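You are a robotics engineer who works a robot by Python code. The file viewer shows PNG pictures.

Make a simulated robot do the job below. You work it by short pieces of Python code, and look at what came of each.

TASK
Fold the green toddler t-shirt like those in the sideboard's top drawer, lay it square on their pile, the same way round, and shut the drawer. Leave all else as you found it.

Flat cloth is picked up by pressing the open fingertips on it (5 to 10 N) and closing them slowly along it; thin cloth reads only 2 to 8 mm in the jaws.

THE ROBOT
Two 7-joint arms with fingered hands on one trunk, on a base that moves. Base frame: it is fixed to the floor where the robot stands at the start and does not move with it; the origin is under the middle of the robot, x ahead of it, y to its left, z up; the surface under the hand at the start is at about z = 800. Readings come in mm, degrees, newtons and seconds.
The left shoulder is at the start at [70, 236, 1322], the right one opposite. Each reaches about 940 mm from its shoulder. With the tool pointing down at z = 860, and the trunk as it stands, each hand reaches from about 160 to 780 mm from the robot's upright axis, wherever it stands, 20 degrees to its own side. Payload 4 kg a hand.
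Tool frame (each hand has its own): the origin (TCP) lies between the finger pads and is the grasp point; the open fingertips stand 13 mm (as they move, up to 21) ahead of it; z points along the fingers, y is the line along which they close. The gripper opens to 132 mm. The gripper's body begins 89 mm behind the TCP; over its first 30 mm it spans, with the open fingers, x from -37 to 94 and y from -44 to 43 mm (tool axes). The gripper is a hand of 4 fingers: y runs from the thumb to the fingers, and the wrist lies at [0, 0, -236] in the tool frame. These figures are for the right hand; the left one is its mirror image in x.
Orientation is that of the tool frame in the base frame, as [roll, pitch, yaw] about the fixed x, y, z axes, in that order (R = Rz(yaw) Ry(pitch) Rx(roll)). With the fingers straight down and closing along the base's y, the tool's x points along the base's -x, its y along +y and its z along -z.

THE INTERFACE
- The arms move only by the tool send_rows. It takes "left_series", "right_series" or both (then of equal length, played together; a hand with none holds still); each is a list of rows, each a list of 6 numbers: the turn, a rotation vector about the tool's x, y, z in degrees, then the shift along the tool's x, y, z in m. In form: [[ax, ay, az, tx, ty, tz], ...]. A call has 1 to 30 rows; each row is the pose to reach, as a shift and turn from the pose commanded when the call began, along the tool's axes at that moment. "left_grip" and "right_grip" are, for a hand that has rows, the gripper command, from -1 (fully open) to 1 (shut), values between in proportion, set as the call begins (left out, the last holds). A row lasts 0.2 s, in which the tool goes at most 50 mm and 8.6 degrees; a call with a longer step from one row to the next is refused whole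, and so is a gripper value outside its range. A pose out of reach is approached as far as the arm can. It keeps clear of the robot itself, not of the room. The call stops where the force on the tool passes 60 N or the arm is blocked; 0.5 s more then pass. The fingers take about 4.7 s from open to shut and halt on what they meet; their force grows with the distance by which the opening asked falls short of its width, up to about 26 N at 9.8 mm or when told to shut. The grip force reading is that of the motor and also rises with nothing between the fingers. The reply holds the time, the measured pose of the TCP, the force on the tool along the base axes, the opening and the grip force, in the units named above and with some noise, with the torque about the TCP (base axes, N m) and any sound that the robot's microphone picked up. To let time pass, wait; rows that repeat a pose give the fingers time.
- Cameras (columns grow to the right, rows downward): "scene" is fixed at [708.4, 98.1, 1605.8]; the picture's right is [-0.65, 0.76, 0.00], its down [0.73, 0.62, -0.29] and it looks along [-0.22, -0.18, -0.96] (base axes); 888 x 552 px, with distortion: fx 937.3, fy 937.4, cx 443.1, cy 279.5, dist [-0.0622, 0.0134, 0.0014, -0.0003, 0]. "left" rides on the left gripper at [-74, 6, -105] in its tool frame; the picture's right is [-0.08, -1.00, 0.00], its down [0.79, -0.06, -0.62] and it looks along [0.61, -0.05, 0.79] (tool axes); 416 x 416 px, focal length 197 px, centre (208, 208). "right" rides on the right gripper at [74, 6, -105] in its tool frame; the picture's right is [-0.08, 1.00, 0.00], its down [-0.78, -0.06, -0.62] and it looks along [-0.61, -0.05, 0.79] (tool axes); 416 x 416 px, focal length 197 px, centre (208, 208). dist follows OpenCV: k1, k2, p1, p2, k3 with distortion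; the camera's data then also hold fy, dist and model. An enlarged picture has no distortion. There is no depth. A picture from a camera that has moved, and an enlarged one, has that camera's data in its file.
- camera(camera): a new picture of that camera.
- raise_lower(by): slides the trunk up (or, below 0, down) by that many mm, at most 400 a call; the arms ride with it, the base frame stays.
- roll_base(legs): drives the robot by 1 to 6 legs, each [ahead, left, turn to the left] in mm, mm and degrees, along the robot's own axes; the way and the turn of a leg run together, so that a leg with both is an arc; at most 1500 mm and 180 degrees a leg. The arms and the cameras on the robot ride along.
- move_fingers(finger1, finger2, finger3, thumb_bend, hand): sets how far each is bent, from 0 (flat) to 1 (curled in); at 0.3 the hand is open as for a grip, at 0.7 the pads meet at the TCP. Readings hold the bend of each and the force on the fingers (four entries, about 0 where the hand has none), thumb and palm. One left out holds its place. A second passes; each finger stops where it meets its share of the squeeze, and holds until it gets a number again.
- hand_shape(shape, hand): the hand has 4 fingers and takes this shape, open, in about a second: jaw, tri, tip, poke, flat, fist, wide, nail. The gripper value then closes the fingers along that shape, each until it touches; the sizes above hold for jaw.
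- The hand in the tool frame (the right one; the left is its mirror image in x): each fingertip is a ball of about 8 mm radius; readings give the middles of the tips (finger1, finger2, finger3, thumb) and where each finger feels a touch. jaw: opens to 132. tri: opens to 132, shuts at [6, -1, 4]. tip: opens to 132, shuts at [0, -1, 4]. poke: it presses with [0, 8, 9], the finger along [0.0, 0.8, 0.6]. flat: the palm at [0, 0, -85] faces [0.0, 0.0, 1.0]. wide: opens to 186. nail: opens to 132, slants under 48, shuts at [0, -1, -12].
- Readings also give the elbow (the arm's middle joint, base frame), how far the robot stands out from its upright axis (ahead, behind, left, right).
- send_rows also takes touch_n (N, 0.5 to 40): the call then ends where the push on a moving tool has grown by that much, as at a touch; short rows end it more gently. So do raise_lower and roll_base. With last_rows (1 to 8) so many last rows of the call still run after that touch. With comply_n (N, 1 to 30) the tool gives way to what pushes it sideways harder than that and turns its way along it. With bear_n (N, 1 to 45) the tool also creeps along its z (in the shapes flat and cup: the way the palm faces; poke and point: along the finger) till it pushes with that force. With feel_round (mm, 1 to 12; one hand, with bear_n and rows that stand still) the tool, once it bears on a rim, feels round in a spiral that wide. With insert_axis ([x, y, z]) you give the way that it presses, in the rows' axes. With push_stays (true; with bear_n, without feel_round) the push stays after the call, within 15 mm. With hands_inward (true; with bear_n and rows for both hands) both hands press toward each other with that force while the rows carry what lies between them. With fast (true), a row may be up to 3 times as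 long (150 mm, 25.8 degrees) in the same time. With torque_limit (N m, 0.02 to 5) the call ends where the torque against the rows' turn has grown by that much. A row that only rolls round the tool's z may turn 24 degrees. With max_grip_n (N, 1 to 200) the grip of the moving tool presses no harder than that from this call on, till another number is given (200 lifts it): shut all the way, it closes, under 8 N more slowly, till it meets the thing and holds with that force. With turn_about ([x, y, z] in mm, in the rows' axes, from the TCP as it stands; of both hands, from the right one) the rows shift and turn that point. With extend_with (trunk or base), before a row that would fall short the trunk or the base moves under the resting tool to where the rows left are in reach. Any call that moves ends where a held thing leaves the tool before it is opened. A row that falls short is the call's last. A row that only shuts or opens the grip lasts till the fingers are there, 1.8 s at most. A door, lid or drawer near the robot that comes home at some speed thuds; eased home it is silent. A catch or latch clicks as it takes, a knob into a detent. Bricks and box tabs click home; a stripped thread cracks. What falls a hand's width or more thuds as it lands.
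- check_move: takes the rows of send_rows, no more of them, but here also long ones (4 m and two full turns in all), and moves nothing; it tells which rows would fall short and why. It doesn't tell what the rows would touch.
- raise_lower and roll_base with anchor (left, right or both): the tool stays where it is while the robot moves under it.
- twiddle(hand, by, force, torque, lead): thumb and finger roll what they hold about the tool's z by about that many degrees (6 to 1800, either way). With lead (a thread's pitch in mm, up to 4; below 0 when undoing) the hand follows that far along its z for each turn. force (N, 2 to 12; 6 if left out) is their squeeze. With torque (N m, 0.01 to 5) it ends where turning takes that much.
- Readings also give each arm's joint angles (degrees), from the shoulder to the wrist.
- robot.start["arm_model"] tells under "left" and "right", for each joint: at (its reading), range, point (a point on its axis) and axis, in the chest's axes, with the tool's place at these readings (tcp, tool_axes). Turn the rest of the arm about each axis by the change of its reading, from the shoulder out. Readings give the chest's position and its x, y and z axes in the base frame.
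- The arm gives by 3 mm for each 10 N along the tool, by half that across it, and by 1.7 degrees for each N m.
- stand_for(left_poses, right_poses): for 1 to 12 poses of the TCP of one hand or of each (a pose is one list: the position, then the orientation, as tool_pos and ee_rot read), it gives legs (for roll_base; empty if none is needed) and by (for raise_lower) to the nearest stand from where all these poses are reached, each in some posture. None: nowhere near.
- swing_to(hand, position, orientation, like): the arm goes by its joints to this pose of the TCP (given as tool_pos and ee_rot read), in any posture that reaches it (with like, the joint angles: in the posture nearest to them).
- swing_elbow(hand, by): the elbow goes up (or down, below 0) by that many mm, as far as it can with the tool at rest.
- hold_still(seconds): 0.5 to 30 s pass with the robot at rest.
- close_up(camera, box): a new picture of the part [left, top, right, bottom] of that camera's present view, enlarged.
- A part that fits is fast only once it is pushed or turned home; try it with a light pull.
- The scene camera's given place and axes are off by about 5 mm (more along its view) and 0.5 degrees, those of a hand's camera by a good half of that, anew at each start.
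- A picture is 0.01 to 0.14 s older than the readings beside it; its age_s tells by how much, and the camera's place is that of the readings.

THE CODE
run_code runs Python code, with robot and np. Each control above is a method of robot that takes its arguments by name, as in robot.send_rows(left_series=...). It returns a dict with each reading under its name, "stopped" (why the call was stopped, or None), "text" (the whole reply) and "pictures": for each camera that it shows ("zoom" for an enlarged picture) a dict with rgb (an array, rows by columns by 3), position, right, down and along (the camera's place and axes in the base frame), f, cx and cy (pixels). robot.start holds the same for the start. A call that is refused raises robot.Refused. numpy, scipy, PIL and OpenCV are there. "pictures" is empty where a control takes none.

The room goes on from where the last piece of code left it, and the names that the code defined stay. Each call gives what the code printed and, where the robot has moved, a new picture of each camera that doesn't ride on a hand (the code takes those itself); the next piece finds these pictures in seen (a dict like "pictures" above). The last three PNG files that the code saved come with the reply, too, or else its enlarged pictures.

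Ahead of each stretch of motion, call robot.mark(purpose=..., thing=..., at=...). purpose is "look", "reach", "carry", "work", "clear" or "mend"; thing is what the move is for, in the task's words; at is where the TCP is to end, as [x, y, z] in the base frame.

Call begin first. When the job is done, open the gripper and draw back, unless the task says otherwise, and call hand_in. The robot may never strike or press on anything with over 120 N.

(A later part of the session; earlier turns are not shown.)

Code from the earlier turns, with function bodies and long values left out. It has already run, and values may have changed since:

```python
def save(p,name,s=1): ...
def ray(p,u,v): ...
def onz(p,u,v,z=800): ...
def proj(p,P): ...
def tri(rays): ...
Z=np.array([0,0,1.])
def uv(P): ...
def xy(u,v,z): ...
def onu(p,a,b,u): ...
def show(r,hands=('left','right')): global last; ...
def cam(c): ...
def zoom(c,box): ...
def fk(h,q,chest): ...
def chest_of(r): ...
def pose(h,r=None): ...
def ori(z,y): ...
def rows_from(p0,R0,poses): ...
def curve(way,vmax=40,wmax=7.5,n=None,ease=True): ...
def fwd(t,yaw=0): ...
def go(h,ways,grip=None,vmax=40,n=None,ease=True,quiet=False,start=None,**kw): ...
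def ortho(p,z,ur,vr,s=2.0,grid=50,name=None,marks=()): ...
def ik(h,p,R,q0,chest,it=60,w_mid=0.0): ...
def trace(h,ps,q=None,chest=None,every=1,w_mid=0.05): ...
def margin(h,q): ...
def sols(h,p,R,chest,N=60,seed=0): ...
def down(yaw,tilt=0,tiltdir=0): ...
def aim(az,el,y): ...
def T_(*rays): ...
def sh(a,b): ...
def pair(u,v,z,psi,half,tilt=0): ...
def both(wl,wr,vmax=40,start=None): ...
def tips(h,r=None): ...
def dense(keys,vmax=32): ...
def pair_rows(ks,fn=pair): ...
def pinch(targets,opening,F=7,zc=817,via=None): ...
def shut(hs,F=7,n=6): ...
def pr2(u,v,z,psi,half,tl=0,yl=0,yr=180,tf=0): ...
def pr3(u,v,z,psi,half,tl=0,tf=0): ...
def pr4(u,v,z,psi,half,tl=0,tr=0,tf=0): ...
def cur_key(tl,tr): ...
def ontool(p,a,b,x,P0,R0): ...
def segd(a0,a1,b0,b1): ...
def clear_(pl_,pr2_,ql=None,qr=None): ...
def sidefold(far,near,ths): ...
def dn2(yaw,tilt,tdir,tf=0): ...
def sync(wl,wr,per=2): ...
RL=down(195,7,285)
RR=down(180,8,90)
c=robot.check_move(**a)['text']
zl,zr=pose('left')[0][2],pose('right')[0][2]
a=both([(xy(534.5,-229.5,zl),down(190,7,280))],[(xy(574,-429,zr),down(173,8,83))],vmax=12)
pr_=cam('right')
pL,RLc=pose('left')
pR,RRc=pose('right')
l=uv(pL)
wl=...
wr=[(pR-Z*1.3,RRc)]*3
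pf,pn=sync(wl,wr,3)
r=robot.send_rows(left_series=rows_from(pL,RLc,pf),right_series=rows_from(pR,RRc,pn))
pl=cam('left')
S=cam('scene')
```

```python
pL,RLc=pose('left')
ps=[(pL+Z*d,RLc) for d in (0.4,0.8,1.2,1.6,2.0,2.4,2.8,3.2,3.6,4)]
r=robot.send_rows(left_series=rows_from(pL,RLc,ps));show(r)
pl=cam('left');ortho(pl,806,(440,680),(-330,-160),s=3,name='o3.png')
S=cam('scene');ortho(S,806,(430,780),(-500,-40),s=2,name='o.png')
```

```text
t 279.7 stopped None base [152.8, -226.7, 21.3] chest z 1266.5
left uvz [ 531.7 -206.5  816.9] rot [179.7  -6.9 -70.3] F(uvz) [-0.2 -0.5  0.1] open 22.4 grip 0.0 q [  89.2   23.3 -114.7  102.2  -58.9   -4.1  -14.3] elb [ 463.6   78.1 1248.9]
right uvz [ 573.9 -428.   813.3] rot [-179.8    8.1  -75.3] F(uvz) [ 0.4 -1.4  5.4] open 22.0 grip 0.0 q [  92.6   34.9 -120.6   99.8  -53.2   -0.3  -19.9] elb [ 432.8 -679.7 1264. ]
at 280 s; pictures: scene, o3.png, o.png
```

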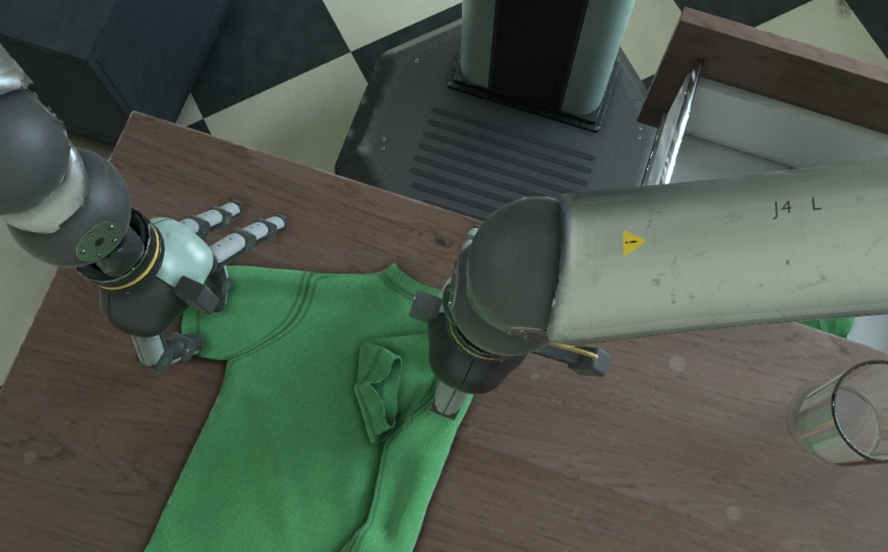

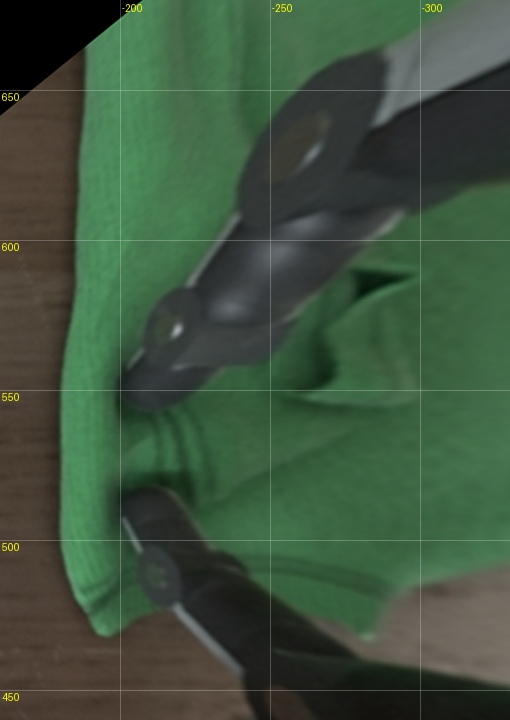

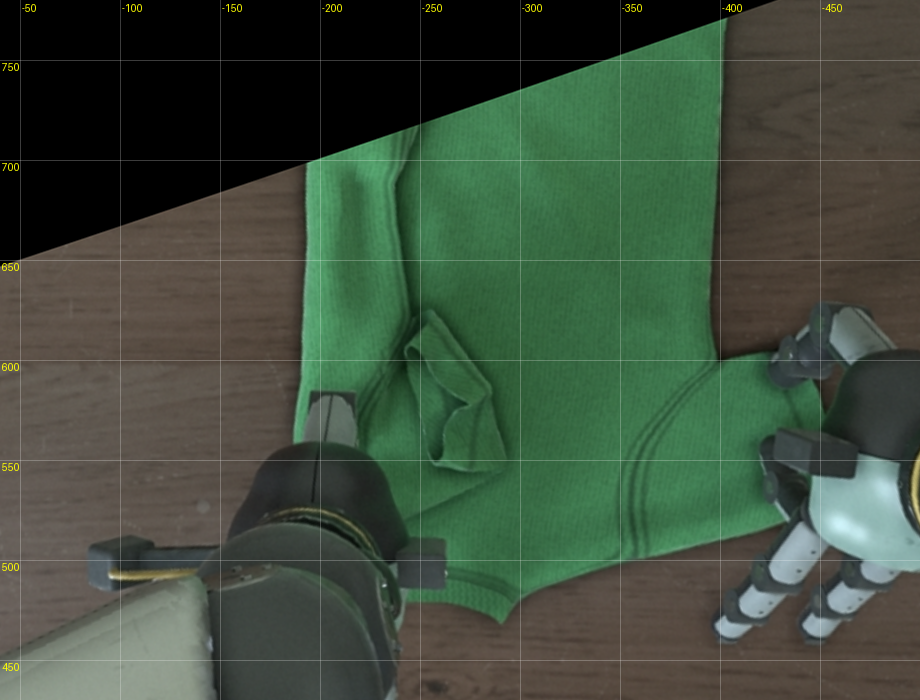

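```python
pL,RLc=pose('left')
ps=[(pL+Z*d,RLc) for d in np.arange(0.35,3.6,0.35)]
r=robot.send_rows(left_series=rows_from(pL,RLc,ps));show(r)
pl=cam('left');ortho(pl,806,(440,680),(-330,-160),s=3,name='o3.png')
S=cam('scene');ortho(S,806,(430,780),(-500,-40),s=2,name='o.png')
```

```text
t 282.2 stopped None base [152.8, -226.7, 21.3] chest z 1266.5
left uvz [ 531.4 -207.   821. ] rot [179.7  -6.9 -70.2] F(uvz) [ 0.  -0.2  0. ] open 23.4 grip 0.2 q [  89.6   23.4 -114.4  102.6  -59.3   -3.9  -13.9] elb [ 464.    79.3 1250.9]
right uvz [ 574.1 -428.   813.1] rot [-179.8    8.1  -75.3] F(uvz) [ 0.8 -1.6  5.7] open 24.4 grip 5.5 q [  92.6   34.8 -120.6   99.8  -53.2   -0.3  -20. ] elb [ 432.8 -679.7 1264. ]
at 282 s; pictures: scene, o3.png, o.png
```

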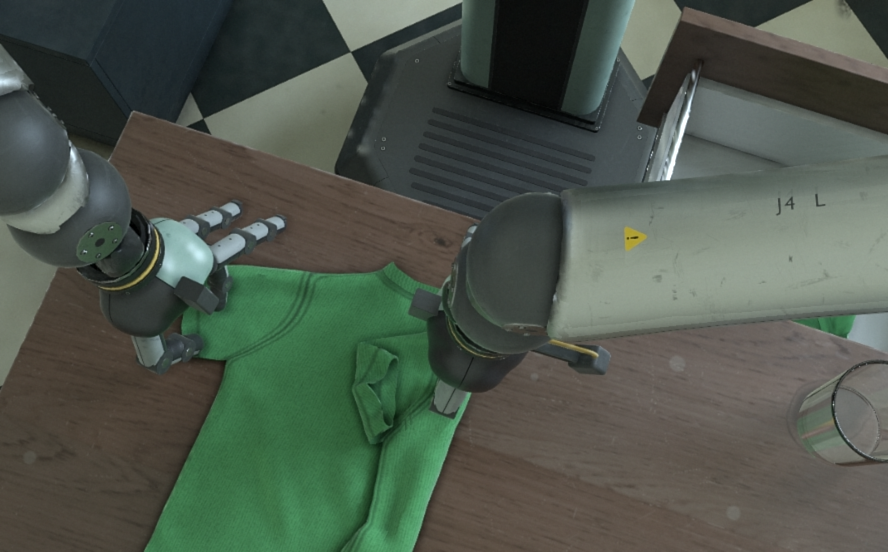

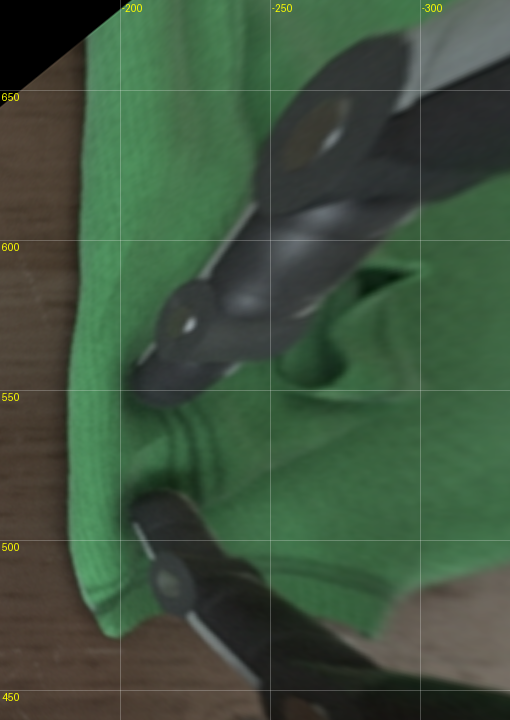

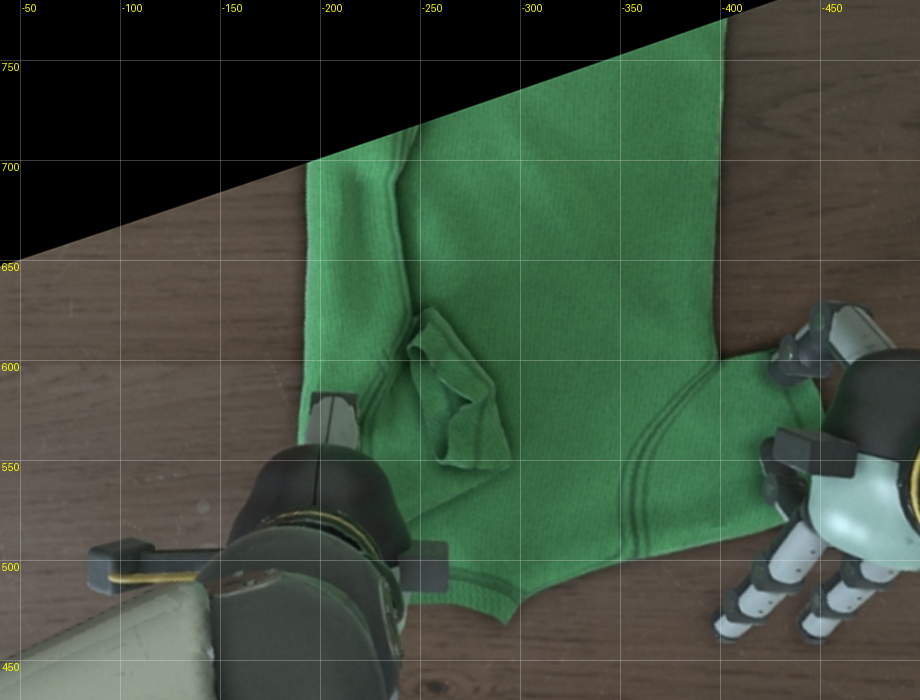

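```python
robot.mark(purpose='mend',thing='first side fold of the green t-shirt',at=xy(525,-368,814).tolist())
RL=down(180,7,270);RR=down(180,8,90)
wl=[(xy(532,-209,829),RL),(xy(535,-221,831),RL),(xy(535,-222,826),RL)]
wr=[(xy(570,-424,835),down(174,8,84)),(xy(535,-355,845),RR),(xy(524,-338,824),RR)]
pf,pn=sync(wl,wr,2.7)
a=dict(left_series=rows_from(*pose('left'),pf),right_series=rows_from(*pose('right'),pn))
c=robot.check_move(**a)['text'];print(c[:100])
if c.startswith('every'):
    r=robot.send_rows(**a);show(r)
    a=both([(xy(535,-222,818.5),RL)],[(xy(524,-338,812),RR)],vmax=5)
    r=robot.send_rows(**a);show(r)
    pl=cam('left');ortho(pl,806,(440,680),(-330,-160),s=3,name='o3.png');save(cam('right'),'r.png',2)
```

```text
every row is in reach
left fingertips at the last pose, as now bent (base frame): [[475.0, -25.0, 83
t 283.1 stopped stopped in row 3 (right hand): the held thing left the tool; the commanded pose is now the measured one base [152.8, -226.7, 21.3] chest z 1266.5
left uvz [ 532.7 -209.   829. ] rot [180.   -6.8 -69. ] F(uvz) [ 0.4 -0.1 -0.2] open 23.4 grip 0.0 q [  90.2   23.4 -113.7  103.4  -60.2   -4.   -11.9] elb [ 463.8   79.1 1255. ]
right uvz [ 568.5 -422.3  833.7] rot [179.6   7.8 -74.6] F(uvz) [ 0.4 -1.  -0.2] open 23.8 grip 0.0 q [  94.6   35.  -119.4  102.1  -55.7    0.9  -18.6] elb [ 431.6 -680.3 1275. ]
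t 288.0 stopped None base [152.8, -226.7, 21.2] chest z 1266.6
left uvz [ 535.  -221.9  818.6] rot [180.   -6.8 -68.5] F(uvz) [ 0.1 -0.2  0.1] open 23.4 grip 0.1 q [  88.8   21.  -113.6  100.8  -59.8   -4.3  -11.5] elb [ 467.8   64.7 1247.1]
right uvz [ 524.4 -338.1  813.3] rot [-179.8    8.2  -68.7] F(uvz) [ 0.2 -2.3  3.8] open 23.8 grip 0.0 q [  90.1   25.3 -117.   105.   -55.7   -5.3  -12.8] elb [ 457.6 -627.2 1253. ]
at 288 s; pictures: scene, o3.png, r.png
```

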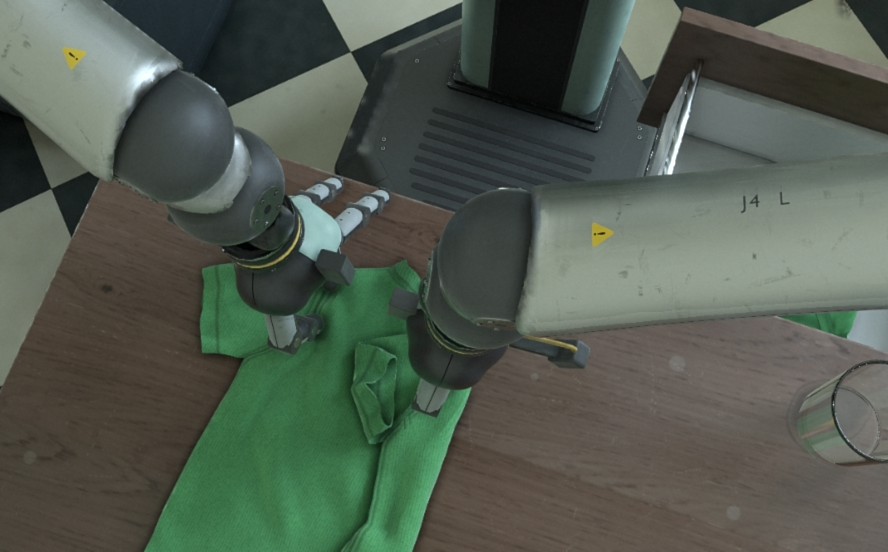

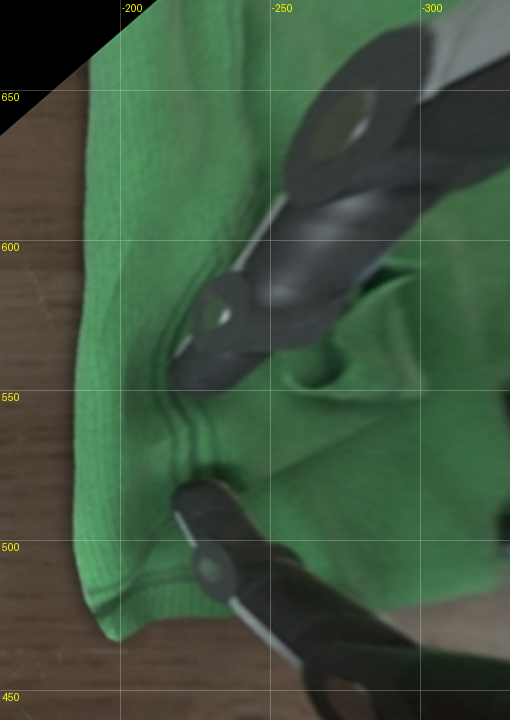

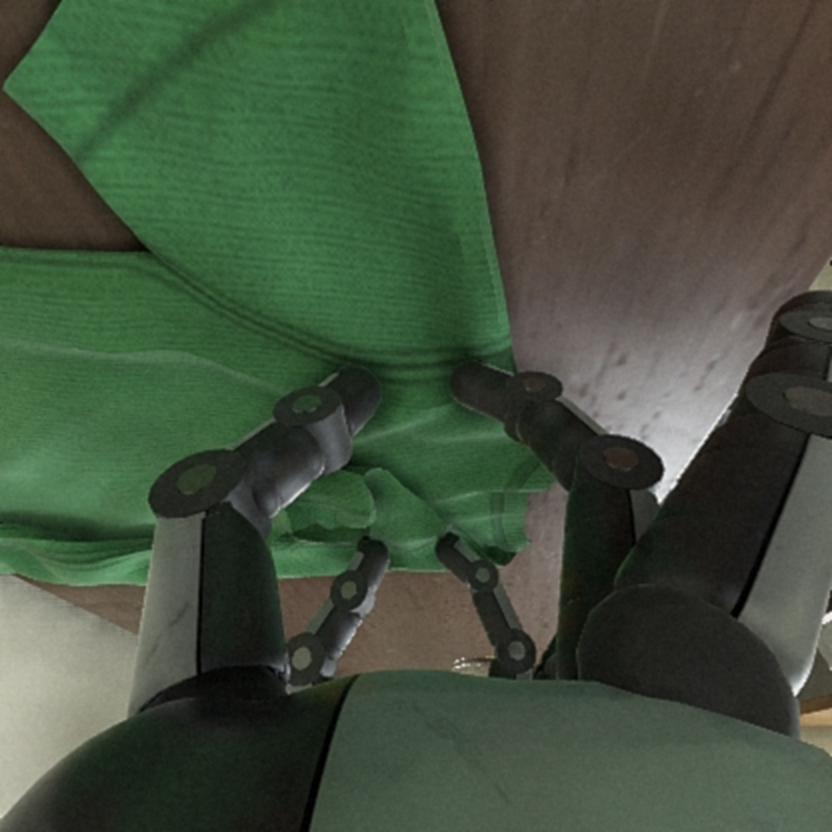

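```python
pR,RRc=pose('right');q_=uv(pR)
r=go('right',[(xy(q_[0]-2,-380,q_[2]),RRc)],vmax=6);show(r,['left'])
pl=cam('left');ortho(pl,806,(440,680),(-330,-160),s=3,name='o3.png')
S=cam('scene');ortho(S,806,(430,780),(-500,-40),s=2,name='o.png')
```

```text
t 290.4 stopped None base [152.8, -226.7, 21.3] chest z 1263.1
right uvz [ 522.1 -378.5  813.4] rot [-179.9    8.4  -68.6] F(uvz) [0.2 0.  3.1] open 23.8 grip 0.0 q [  92.3   31.3 -119.8  108.3  -53.9   -4.8  -16.2] elb [ 442.7 -660.1 1259.9]
t 290.4 stopped None base [152.8, -226.7, 21.3] chest z 1263.1
left uvz [ 535.1 -221.8  818.7] rot [179.9  -6.8 -68.5] F(uvz) [-0.1 -0.4  0.3] open 23.4 grip 0.1 q [  89.1   21.1 -113.4  101.1  -60.1   -4.1  -11.3] elb [ 467.2   66.1 1246.1]
at 290 s; pictures: scene, o3.png, o.png
```

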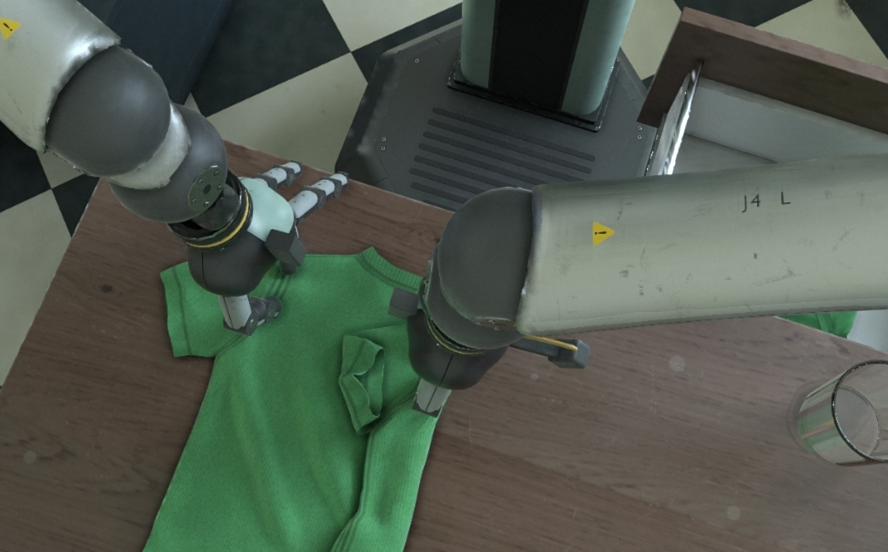

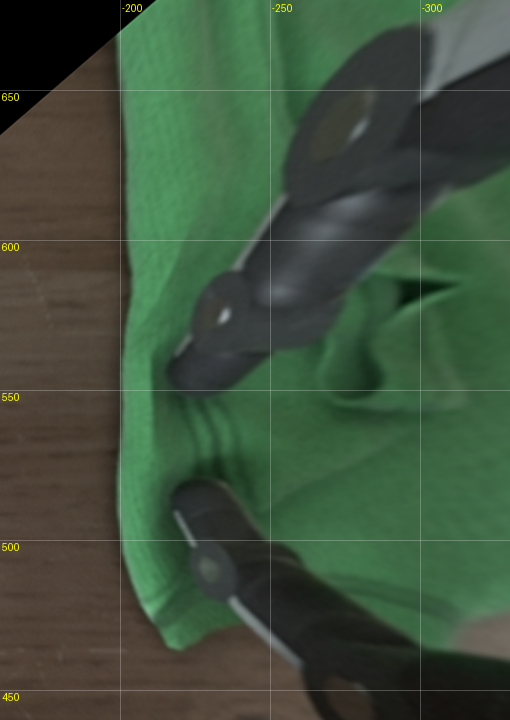

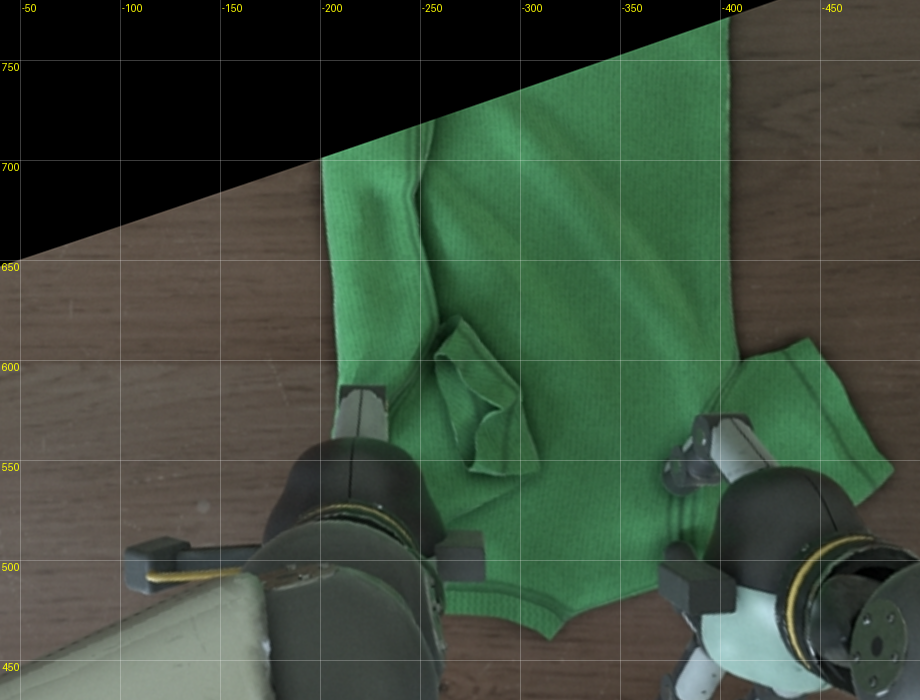

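```python
za=zoom('scene',[310,310,430,450]);save(za,'z.png',1)
zb=zoom('left',[195,205,295,285]);save(zb,'z2.png',2)
zc=zoom('right',[130,220,240,300]);save(zc,'z3.png',2)
```

```text
at 290 s; pictures: z.png, z2.png, z3.png
```

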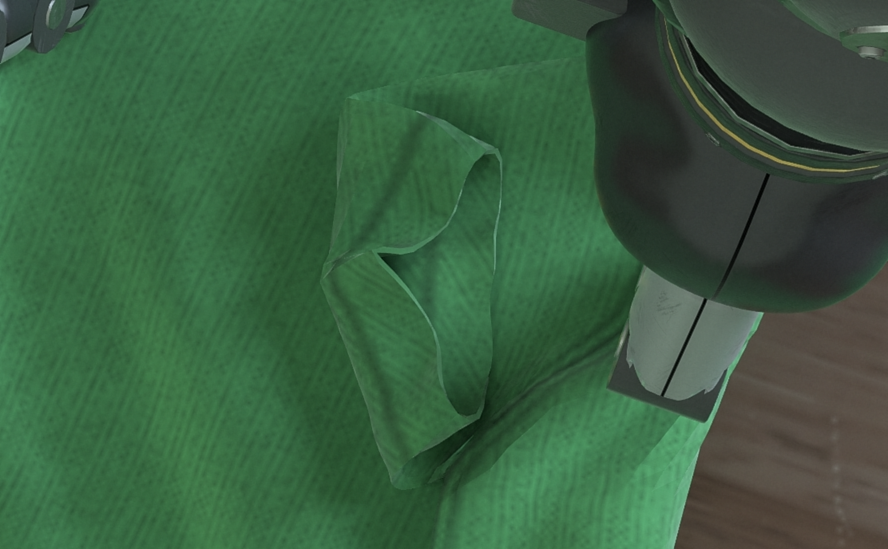

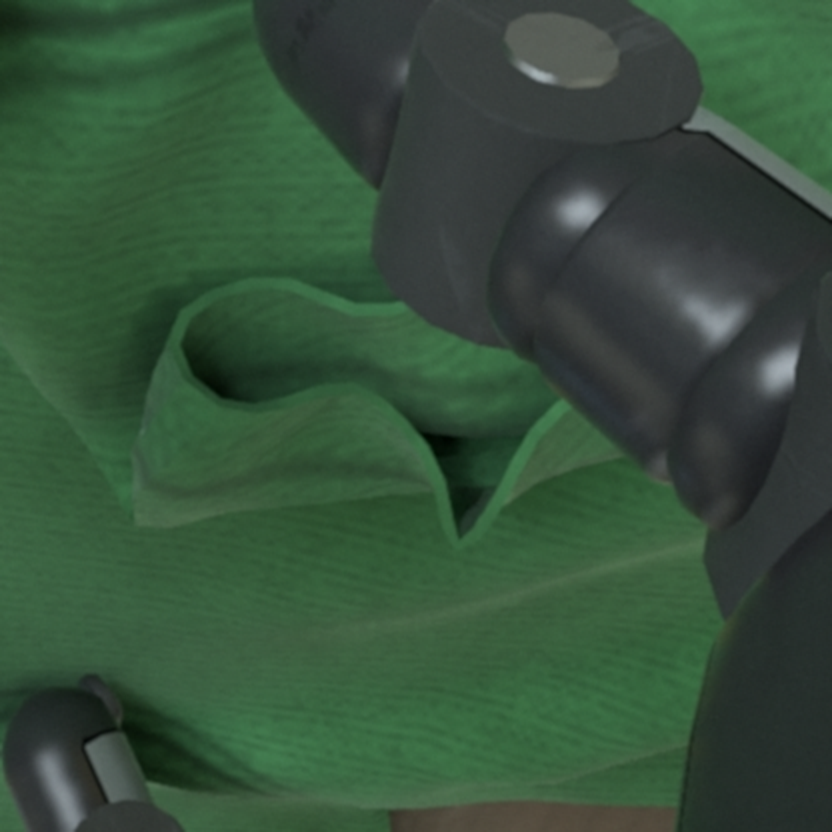

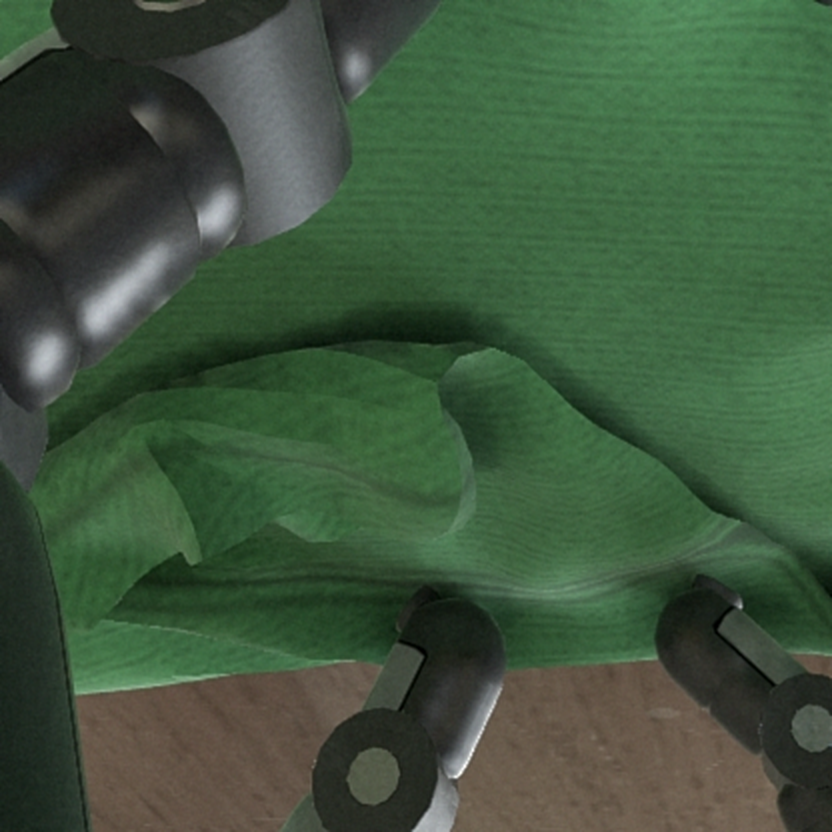

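```python
print('crimp',T_(ray(za,378,251),ray(zb,460/2,545/2),ray(zc,195/2,562/2)))
print('near end',T_(ray(za,492,152),ray(zb,180/2,335/2),ray(zc,450/2,535/2)))
print('Z corner',T_(ray(za,350,97),ray(zb,135/2,515/2),ray(zc,445/2,375/2)))
print('crimp base',T_(ray(za,325,272),ray(zc,150/2,430/2)))
print('lower lip',T_(ray(za,496,240),ray(zb,290/2,285/2)))
print('far end',[uv(onz(za,478,416,zz)).round() for zz in (810,820)])
```

```text
crimp (array([ 578.5, -287.1,  825.1]), array([0.3, 1.8, 1.9]))
near end (array([ 548. , -270.8,  814.1]), array([2. , 3.7, 3.3]))
Z corner (array([ 545.3, -306.5,  811.5]), array([0.8, 1.5, 1.1]))
crimp base (array([ 584.8, -298.4,  813.7]), array([0.2, 0.2]))
lower lip (array([ 560.8, -268. ,  803.6]), array([3.6, 3.6]))
far end [array([ 603., -256.,  810.]), array([ 604., -255.,  820.])]
at 290 s; pictures: none, as the robot has not moved
```

```python
RL=down(170,24,260);RR=down(198,24,108)
wl=[(xy(538,-221,830),down(179,9,269)),(xy(552,-217,833),down(173,20,263)),(xy(558,-216,826),RL),(xy(558,-216,818),RL)]
wr=[(xy(525,-376,840),down(181,9,91)),(xy(565,-290,858),down(193,20,103)),(xy(583,-250,845),RR),(xy(583,-248,829),RR)]
pf,pn=sync(wl,wr,3)
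a=dict(left_series=rows_from(*pose('left'),pf),right_series=rows_from(*pose('right'),pn))
c=robot.check_move(**a)['text'];print(c[:900])
def run(a,**kw):
    r=robot.send_rows(**a,**kw);show(r,[h for h in ('left','right') if h+'_series' in a]);return r
if c.startswith('every'):
    robot.mark(purpose='mend',thing='turned-back cuff of the green t-shirt',at=xy(583,-248,817).tolist())
    r=run(a)
    print(tips('left'),tips('right'))
    save(cam('left'),'l.png',2);save(cam('right'),'r.png',2)
```

```text
every row is in reach
left fingertips at the last pose, as now bent (base frame): [[493.0, 8.0, 819.0], [579.0, -3.0, 813.0], [502.0, -33.0, 838.0], [621.0, 5.0, 814.0]]
right fingertips at the last pose, as now bent (base frame): [[572.0, -105.0, 829.0], [618.0, -31.0, 822.0], [544.0, -73.0, 847.0], [649.0, -6.0, 824.0]]
t 293.7 stopped None base [152.8, -226.7, 21.2] chest z 1267.7
left uvz [ 558.3 -216.   818.2] rot [-179.7  -23.9  -78.7] F(uvz) [ 0.3 -0.2  0.5] open 23.4 grip 0.0 q [  85.    32.3 -112.5   97.   -45.9    6.6  -36. ] elb [ 440.2  128.1 1228.9]
right uvz [ 583.3 -250.2  826.7] rot [179.8  23.6 -50.9] F(uvz) [-0.4 -2.6  0.3] open 22.6 grip 0.1 q [  87.8   17.8 -115.    84.4  -45.9   15.5  -38.3] elb [ 470.7 -583.3 1241.9]
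[[ 460.4 -172.2  819.8]
 [ 538.3 -214.9  813.7]
 [ 455.3 -214.2  838. ]
 [ 579.6 -221.3  814.5]] [[ 494.1 -306.2  828.7]
 [ 563.4 -253.9  822.6]
 [ 480.2 -266.3  847.6]
 [ 602.9 -242.1  823. ]]
at 294 s; pictures: scene, l.png, r.png
```

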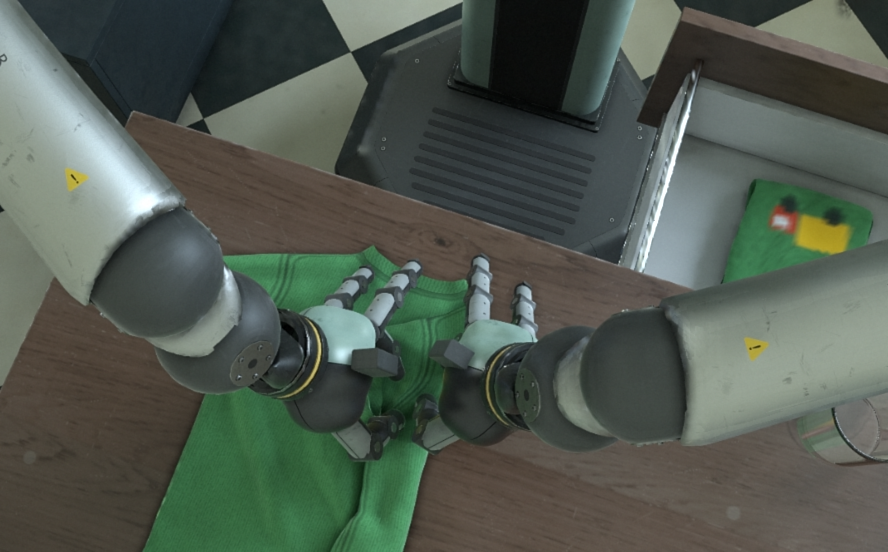

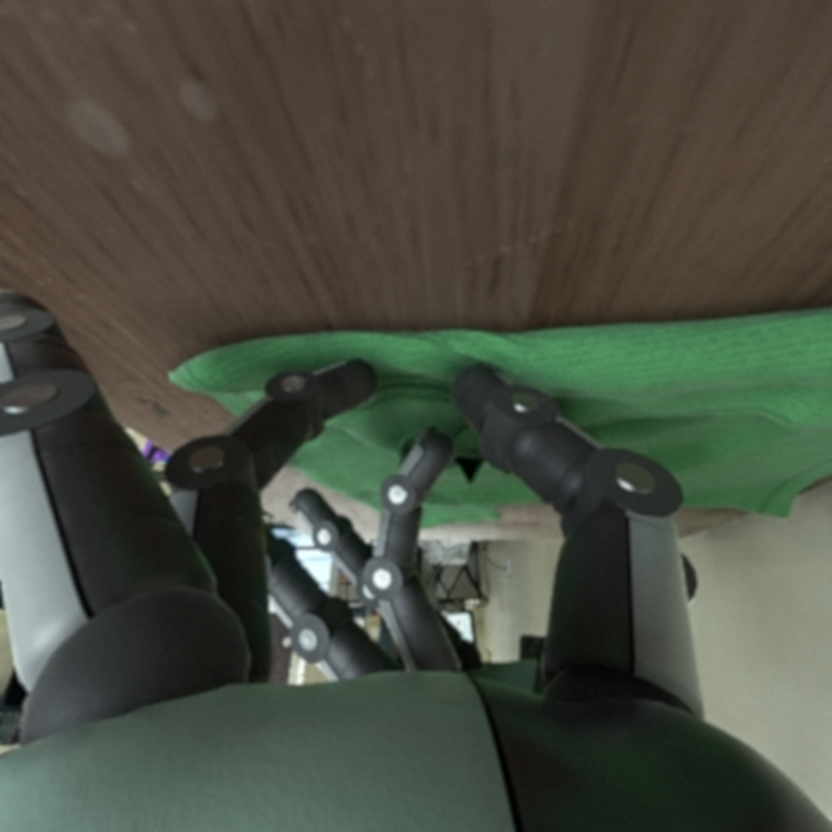

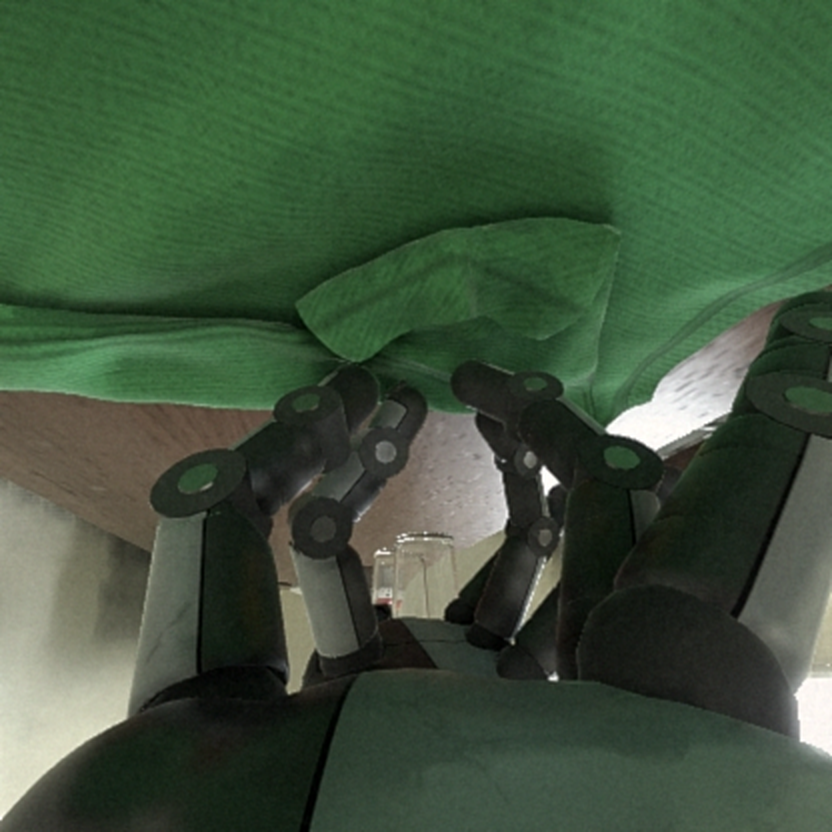

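```python
r=run(both([(xy(558.3,-216,812.3),RL)],[(xy(583,-249,817.5),RR)],vmax=5))
if not r['stopped']:
    r=go('right',[(xy(590,-280,817.5),RR),(xy(600,-320,817.5),down(200,18,110)),(xy(606,-352,818),down(200,14,110))],vmax=10);show(r,['left'])
    save(cam('left'),'l.png',2);save(cam('right'),'r.png',2)
    S=cam('scene');ortho(S,806,(430,780),(-500,-40),s=2,name='o.png')
```

```text
t 294.9 stopped None base [152.8, -226.7, 21.3] chest z 1267.9
left uvz [ 558.9 -215.9  814.1] rot [-180.   -24.3  -78.6] F(uvz) [0.6 0.3 6.3] open 23.9 grip 0.0 q [  84.4   32.1 -112.5   96.1  -45.5    7.1  -36.6] elb [ 440.8  126.9 1226.1]
right uvz [ 582.6 -248.6  818.1] rot [-179.8   24.2  -50.2] F(uvz) [-0.5 -2.6  0.4] open 22.6 grip 0.1 q [  86.7   17.6 -115.3   83.6  -44.9   15.3  -39.5] elb [ 470.3 -581.7 1235. ]
t 298.0 stopped None base [152.8, -226.7, 21.2] chest z 1266.5
right uvz [ 605.5 -352.5  817.9] rot [179.8  14.  -48.7] F(uvz) [-0.  -1.5  0.3] open 22.6 grip 0.1 q [  92.7   22.5 -121.9   85.5  -49.6   14.8  -44.9] elb [ 462.6 -612.2 1265.8]
t 298.0 stopped None base [152.8, -226.7, 21.2] chest z 1266.5
left uvz [ 559.1 -216.1  813. ] rot [-180.   -24.3  -78.5] F(uvz) [ 1.3 -0.6  3.4] open 20.6 grip 3.5 q [  84.5   32.1 -112.5   96.2  -45.5    7.   -36.5] elb [ 440.6  127.1 1225.2]
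at 298 s; pictures: scene, l.png, r.png, o.png
```

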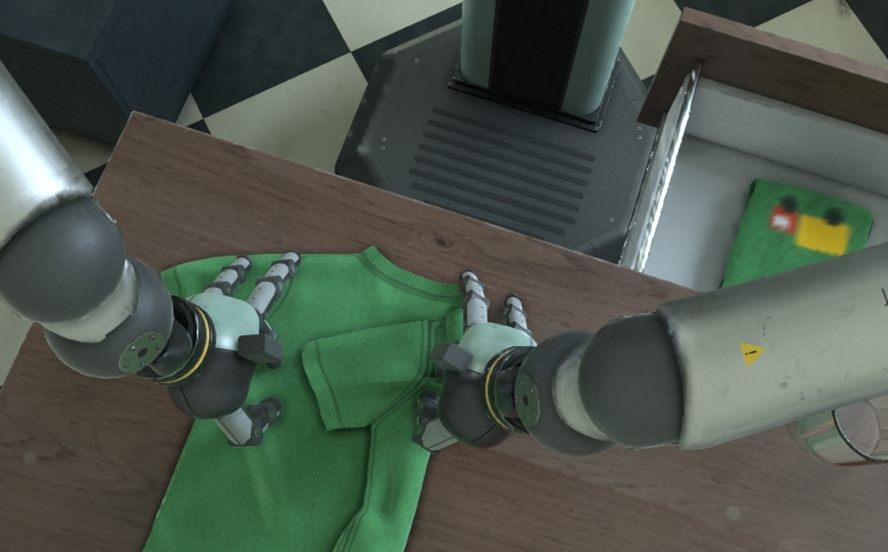

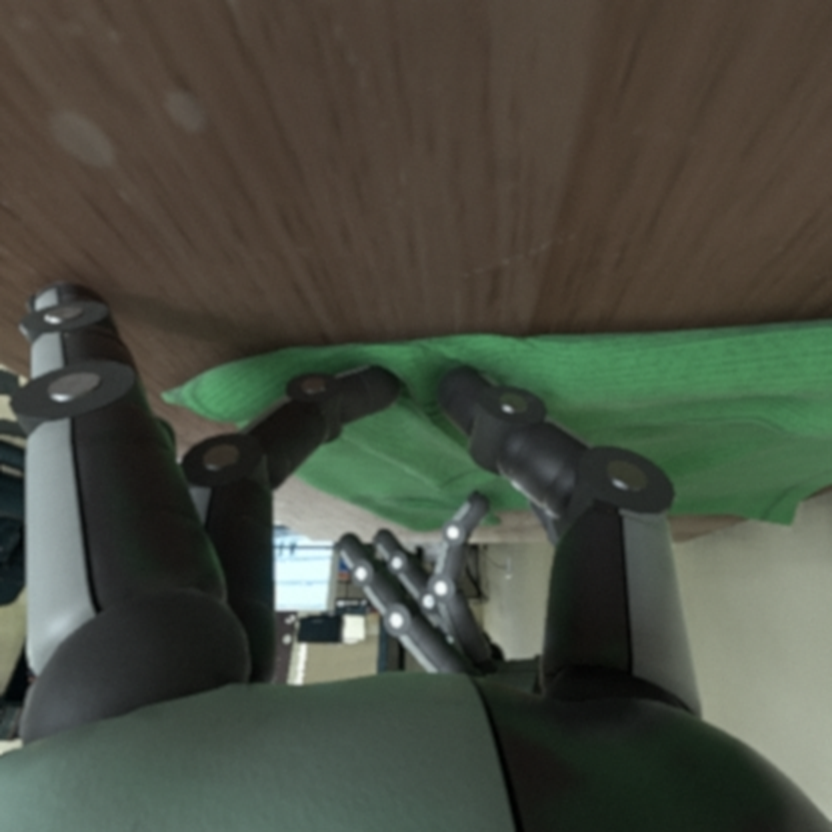

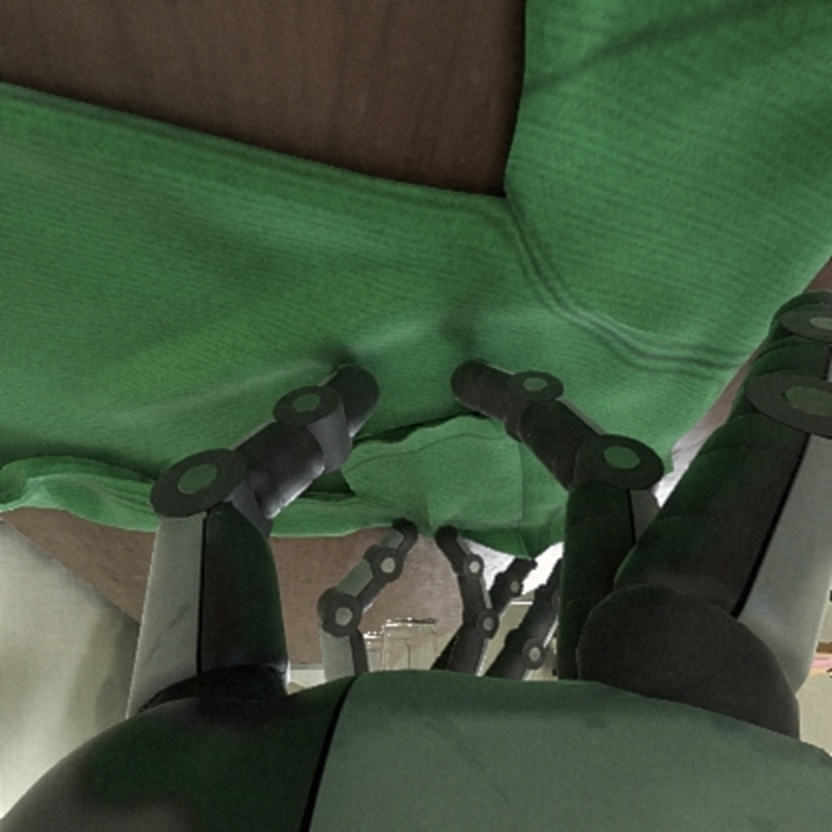

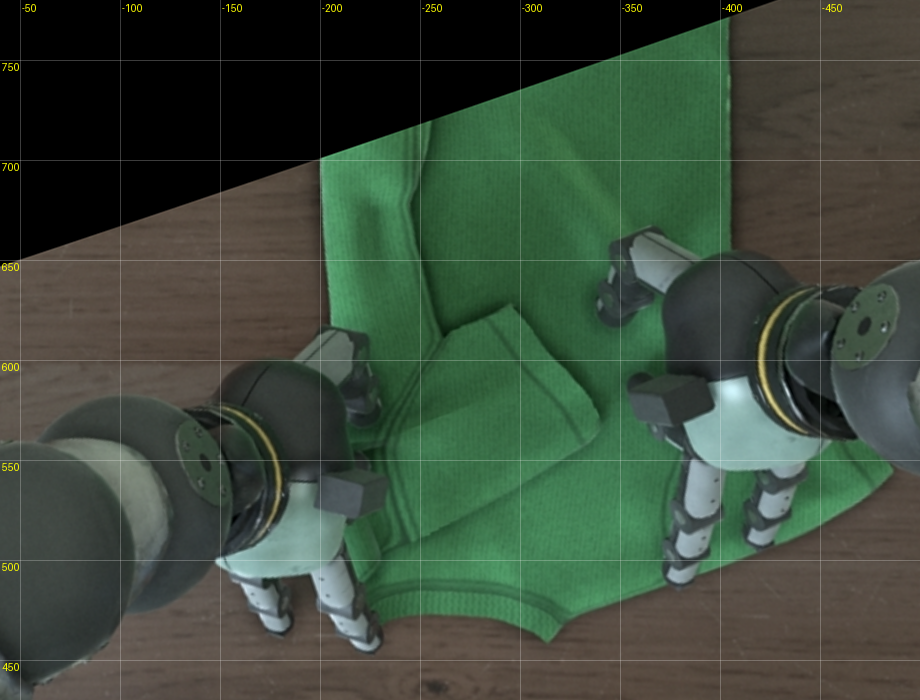

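```python
nB=np.array([0.537,-0.844]);cB=np.array([578,-465.]);tB=cB-nB*9.5
RnB=down(302.5,22,32.5);RfB=down(180,8,90)
wl=[(xy(558,-214,838),down(170,22,260)),(xy(535,-270,890),down(220,12,0)),(xy(540,-390,885),down(280,22,20)),(xy(tB[0]-3,tB[1]+3,850),RnB),(xy(tB[0],tB[1],826),RnB)]
wr=[(xy(608,-354,838),down(200,14,110)),(xy(690,-375,868),down(188,10,98)),(xy(752,-390,852),RfB),(xy(760,-392,836),RfB),(xy(761,-392,824),RfB)]
aB=both(wl,wr,vmax=32);n=len(aB['left_series']);print(n)
clear_(curve([pose('left')]+wl,n=n),curve([pose('right')]+wr,n=n))
print(robot.check_move(**aB)['text'][:700])
```

```text
22
[(146, 0, 0), (148, 0, 0), (148, 0, 0), (147, 0, 0), (146, 0, 0), (147, 0, 0), (150, 0, 0), (154, 0, 0), (161, 0, 0), (169, 0, 0), (175, 0, 0), (179, 0, 0), (184, 0, 0), (190, 0, 0), (194, 0, 0), (176, 0, 0), (156, 0, 0), (134, 0, 0), (111, 36, 0), (103, 87, 0), (114, 111, 0), (131, 116, 0)]
[ 68. -23. -87.  34. -84. -44. 100.] [  84.   -0. -128.   27.  -59.   36.  -51.]
left hand would fall short: row 19, 20, 21, 22 (row 19: the arm would meet the other arm; short by 28.0 mm and 7.0 degrees; no clear posture reaches the last pose from here; it does with the base 0.0 mm ahead and -100.0 to the left; it does with the tool turned by [-8.0, -11.0, -6.0] degrees about the base axes; with extend_with the robot looks for a place from which the rows are in reach)
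right hand would fall short: row 19, 20 (row 19: the arm would meet the other arm; short by 9.0 mm and 0.0 degrees; another posture of the arm reaches the last pose; with extend_with the robot looks for a place from which the rows are in reach)
left fingertips at the last pose, as now bent (base frame): [[
at 298 s; pictures: scene
```

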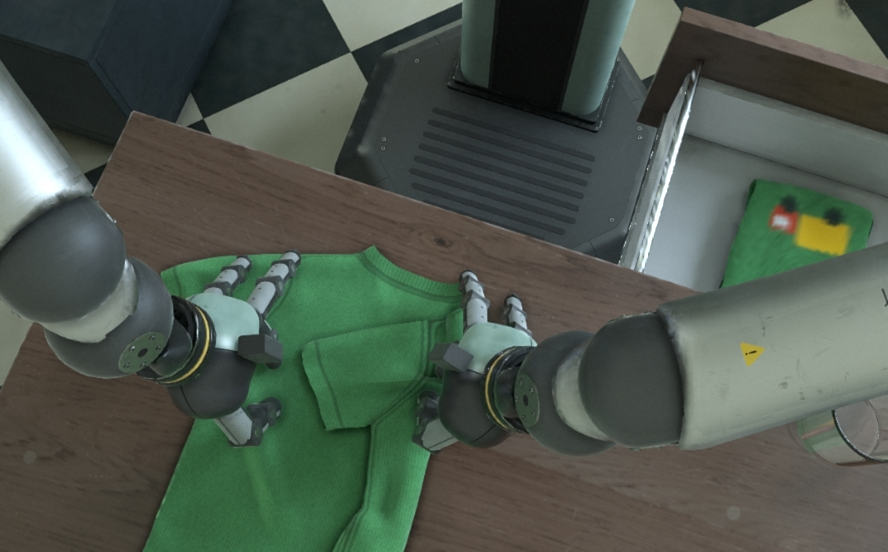

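```python
for yaw,tl in [(285,28),(275,26),(270,24),(262,24)]:
    RnB=down(yaw,tl,yaw+90)
    wl=[(xy(558,-214,838),down(170,22,260)),(xy(535,-270,890),down(215,14,300)),(xy(540,-390,875),down(yaw-15,tl,yaw+70)),(xy(tB[0]-3,tB[1]+3,845),RnB),(xy(tB[0],tB[1],826),RnB)]
    aB=both(wl,wr,vmax=32);n=len(aB['left_series']);print(yaw,tl,n)
    ql,qr=clear_(curve([pose('left')]+wl,n=n),curve([pose('right')]+wr,n=n))
    print(robot.check_move(**aB)['text'][:260])
```

```text
285 28 20
[(146, 0, 0), (148, 0, 0), (147, 0, 0), (146, 0, 0), (146, 0, 0), (147, 0, 0), (152, 0, 0), (159, 0, 0), (168, 0, 0), (175, 0, 0), (181, 0, 0), (187, 0, 0), (194, 0, 0), (200, 0, 0), (206, 0, 0), (199, 0, 0), (167, 0, 0), (138, 11, 0), (141, 48, 0), (153, 42, 0)]
[ 68. -23. -93.  51. -83. -47.  92.] [  84.   -0. -128.   27.  -59.   36.  -51.]
left hand would fall short: row 18, 19, 20 (row 18: the arm would meet the other arm; short by 13.0 mm and 2.0 degrees; no clear posture reaches the last pose from here; it does with the base 100.0 mm ahead and 0.0 to the left; it does with the tool turned by 
275 26 19
[(146, 0, 0), (148, 0, 0), (148, 0, 0), (147, 0, 0), (148, 0, 0), (151, 0, 0), (157, 0, 0), (165, 0, 0), (174, 0, 0), (180, 0, 0), (186, 0, 0), (192, 0, 0), (198, 0, 0), (204, 0, 0), (203, 0, 0), (170, 0, 0), (141, 0, 0), (139, 0, 0), (148, 0, 0)]
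[ 73. -22. -99.  60. -78. -39.  86.] [  84.   -0. -128.   27.  -59.   36.  -51.]
every row is in reach
left fingertips at the last pose, as now bent (base frame): [[719.0, -311.0, 818.0], [706.0, -228.0, 821.0], [756.0, -289.0, 837.0], [692.0, -202.0, 823.0]]
right fingertips at the last pose, as now bent (base frame): [[766.0, -147.0, 833
270 24 18
[(146, 0, 0), (148, 0, 0), (148, 0, 0), (148, 0, 0), (150, 0, 0), (154, 0, 0), (161, 0, 0), (170, 0, 0), (179, 0, 0), (185, 0, 0), (190, 0, 0), (196, 0, 0), (202, 0, 0), (203, 0, 0), (169, 0, 0), (139, 0, 0), (136, 0, 0), (144, 0, 0)]
[ 74. -20. -99.  62. -76. -35.  81.] [  84.   -0. -128.   27.  -59.   36.  -51.]
every row is in reach
left fingertips at the last pose, as now bent (base frame): [[711.0, -312.0, 819.0], [705.0, -229.0, 821.0], [750.0, -294.0, 836.0], [693.0, -201.0, 823.0]]
right fingertips at the last pose, as now bent (base frame): [[766.0, -147.0, 833
262 24 17
[(146, 0, 0), (148, 0, 0), (149, 0, 0), (150, 0, 0), (153, 0, 0), (158, 0, 0), (166, 0, 0), (176, 0, 0), (185, 0, 0), (190, 0, 0), (194, 0, 0), (200, 0, 0), (205, 0, 0), (175, 0, 0), (144, 0, 0), (141, 0, 0), (148, 0, 0)]
[ 74. -16. -99.  67. -73. -36.  73.] [  84.   -0. -128.   27.  -59.   36.  -51.]
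every row is in reach
left fingertips at the last pose, as now bent (base frame): [[698.0, -313.0, 819.0], [703.0, -229.0, 821.0], [739.0, -300.0, 836.0], [695.0, -200.0, 823.0]]
right fingertips at the last pose, as now bent (base frame): [[766.0, -147.0, 833
at 298 s; pictures: scene
```

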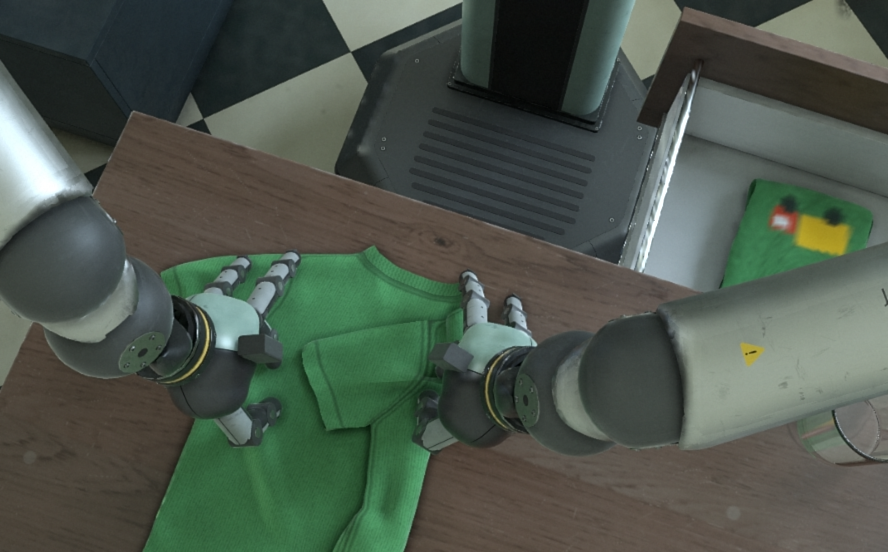

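```python
RnB=down(270,24,0)
farB=dict(u0=762,u1=754,v0=-390,v1=-291,z0=814,z1=827,h=30,R=lambda t:down(180-35*min(1,1.6*t),8+3*t,90-35*min(1,1.6*t)))
nearB=dict(u0=566,u1=566,v0=-451.5,v1=-269,z0=815,z1=831,h=62,R=lambda t:down(270,24+12*np.sin(np.pi*min(1,t*1.25))-6*t,0))
thsB=[4,11,20,31,43,56,69,82,95,108,120,131,140,146]
pf,pn=sidefold(farB,nearB,thsB+[160,180])
wl=[(xy(558,-214,838),down(170,22,260)),(xy(535,-270,890),down(215,14,300)),(xy(540,-390,872),down(255,26,345)),(xy(562,-458,843),down(270,27,0)),(xy(566,-463.5,826),RnB)]
L_=curve([pose('left')]+wl,n=9)+[(xy(566,-463.5,813),RnB),(xy(566,-451.5,813),RnB)]+pn
R_=curve([pose('right')]+wr,n=9)+[(xy(761,-392,813),RfB)]*2+pf
clear_(L_,R_)
print(robot.check_move(left_series=rows_from(*pose('left'),L_),right_series=rows_from(*pose('right'),R_))['text'][:800])
```

```text
[(148, 0, 0), (148, 0, 0), (152, 0, 0), (169, 0, 0), (185, 0, 0), (198, 0, 0), (192, 0, 0), (148, 0, 0), (145, 0, 0), (150, 0, 0), (153, 0, 0), (152, 0, 0), (154, 0, 0), (156, 0, 0), (159, 0, 0), (163, 0, 0), (169, 0, 0), (174, 0, 0), (178, 0, 0), (180, 0, 0), (181, 0, 0), (179, 0, 0), (177, 0, 0), (174, 0, 0), (173, 0, 0), (178, 0, 0), (182, 0, 0)]
[  88.    9. -112.   99.  -68.  -24.   90.] [  81.   -2. -102.   33.  -65.    8.  -17.]
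every row is in reach
left fingertips at the last pose, as now bent (base frame): [[636.0, -139.0, 827.0], [630.0, -56.0, 826.0], [677.0, -121.0, 839.0], [619.0, -28.0, 828.0]]
right fingertips at the last pose, as now bent (base frame): [[703.0, 4.0, 834.0], [790.0, 10.0, 822.0], [713.0, 49.0, 843.0], [829.0, 0.0, 823.0]]
at 298 s; pictures: scene
```

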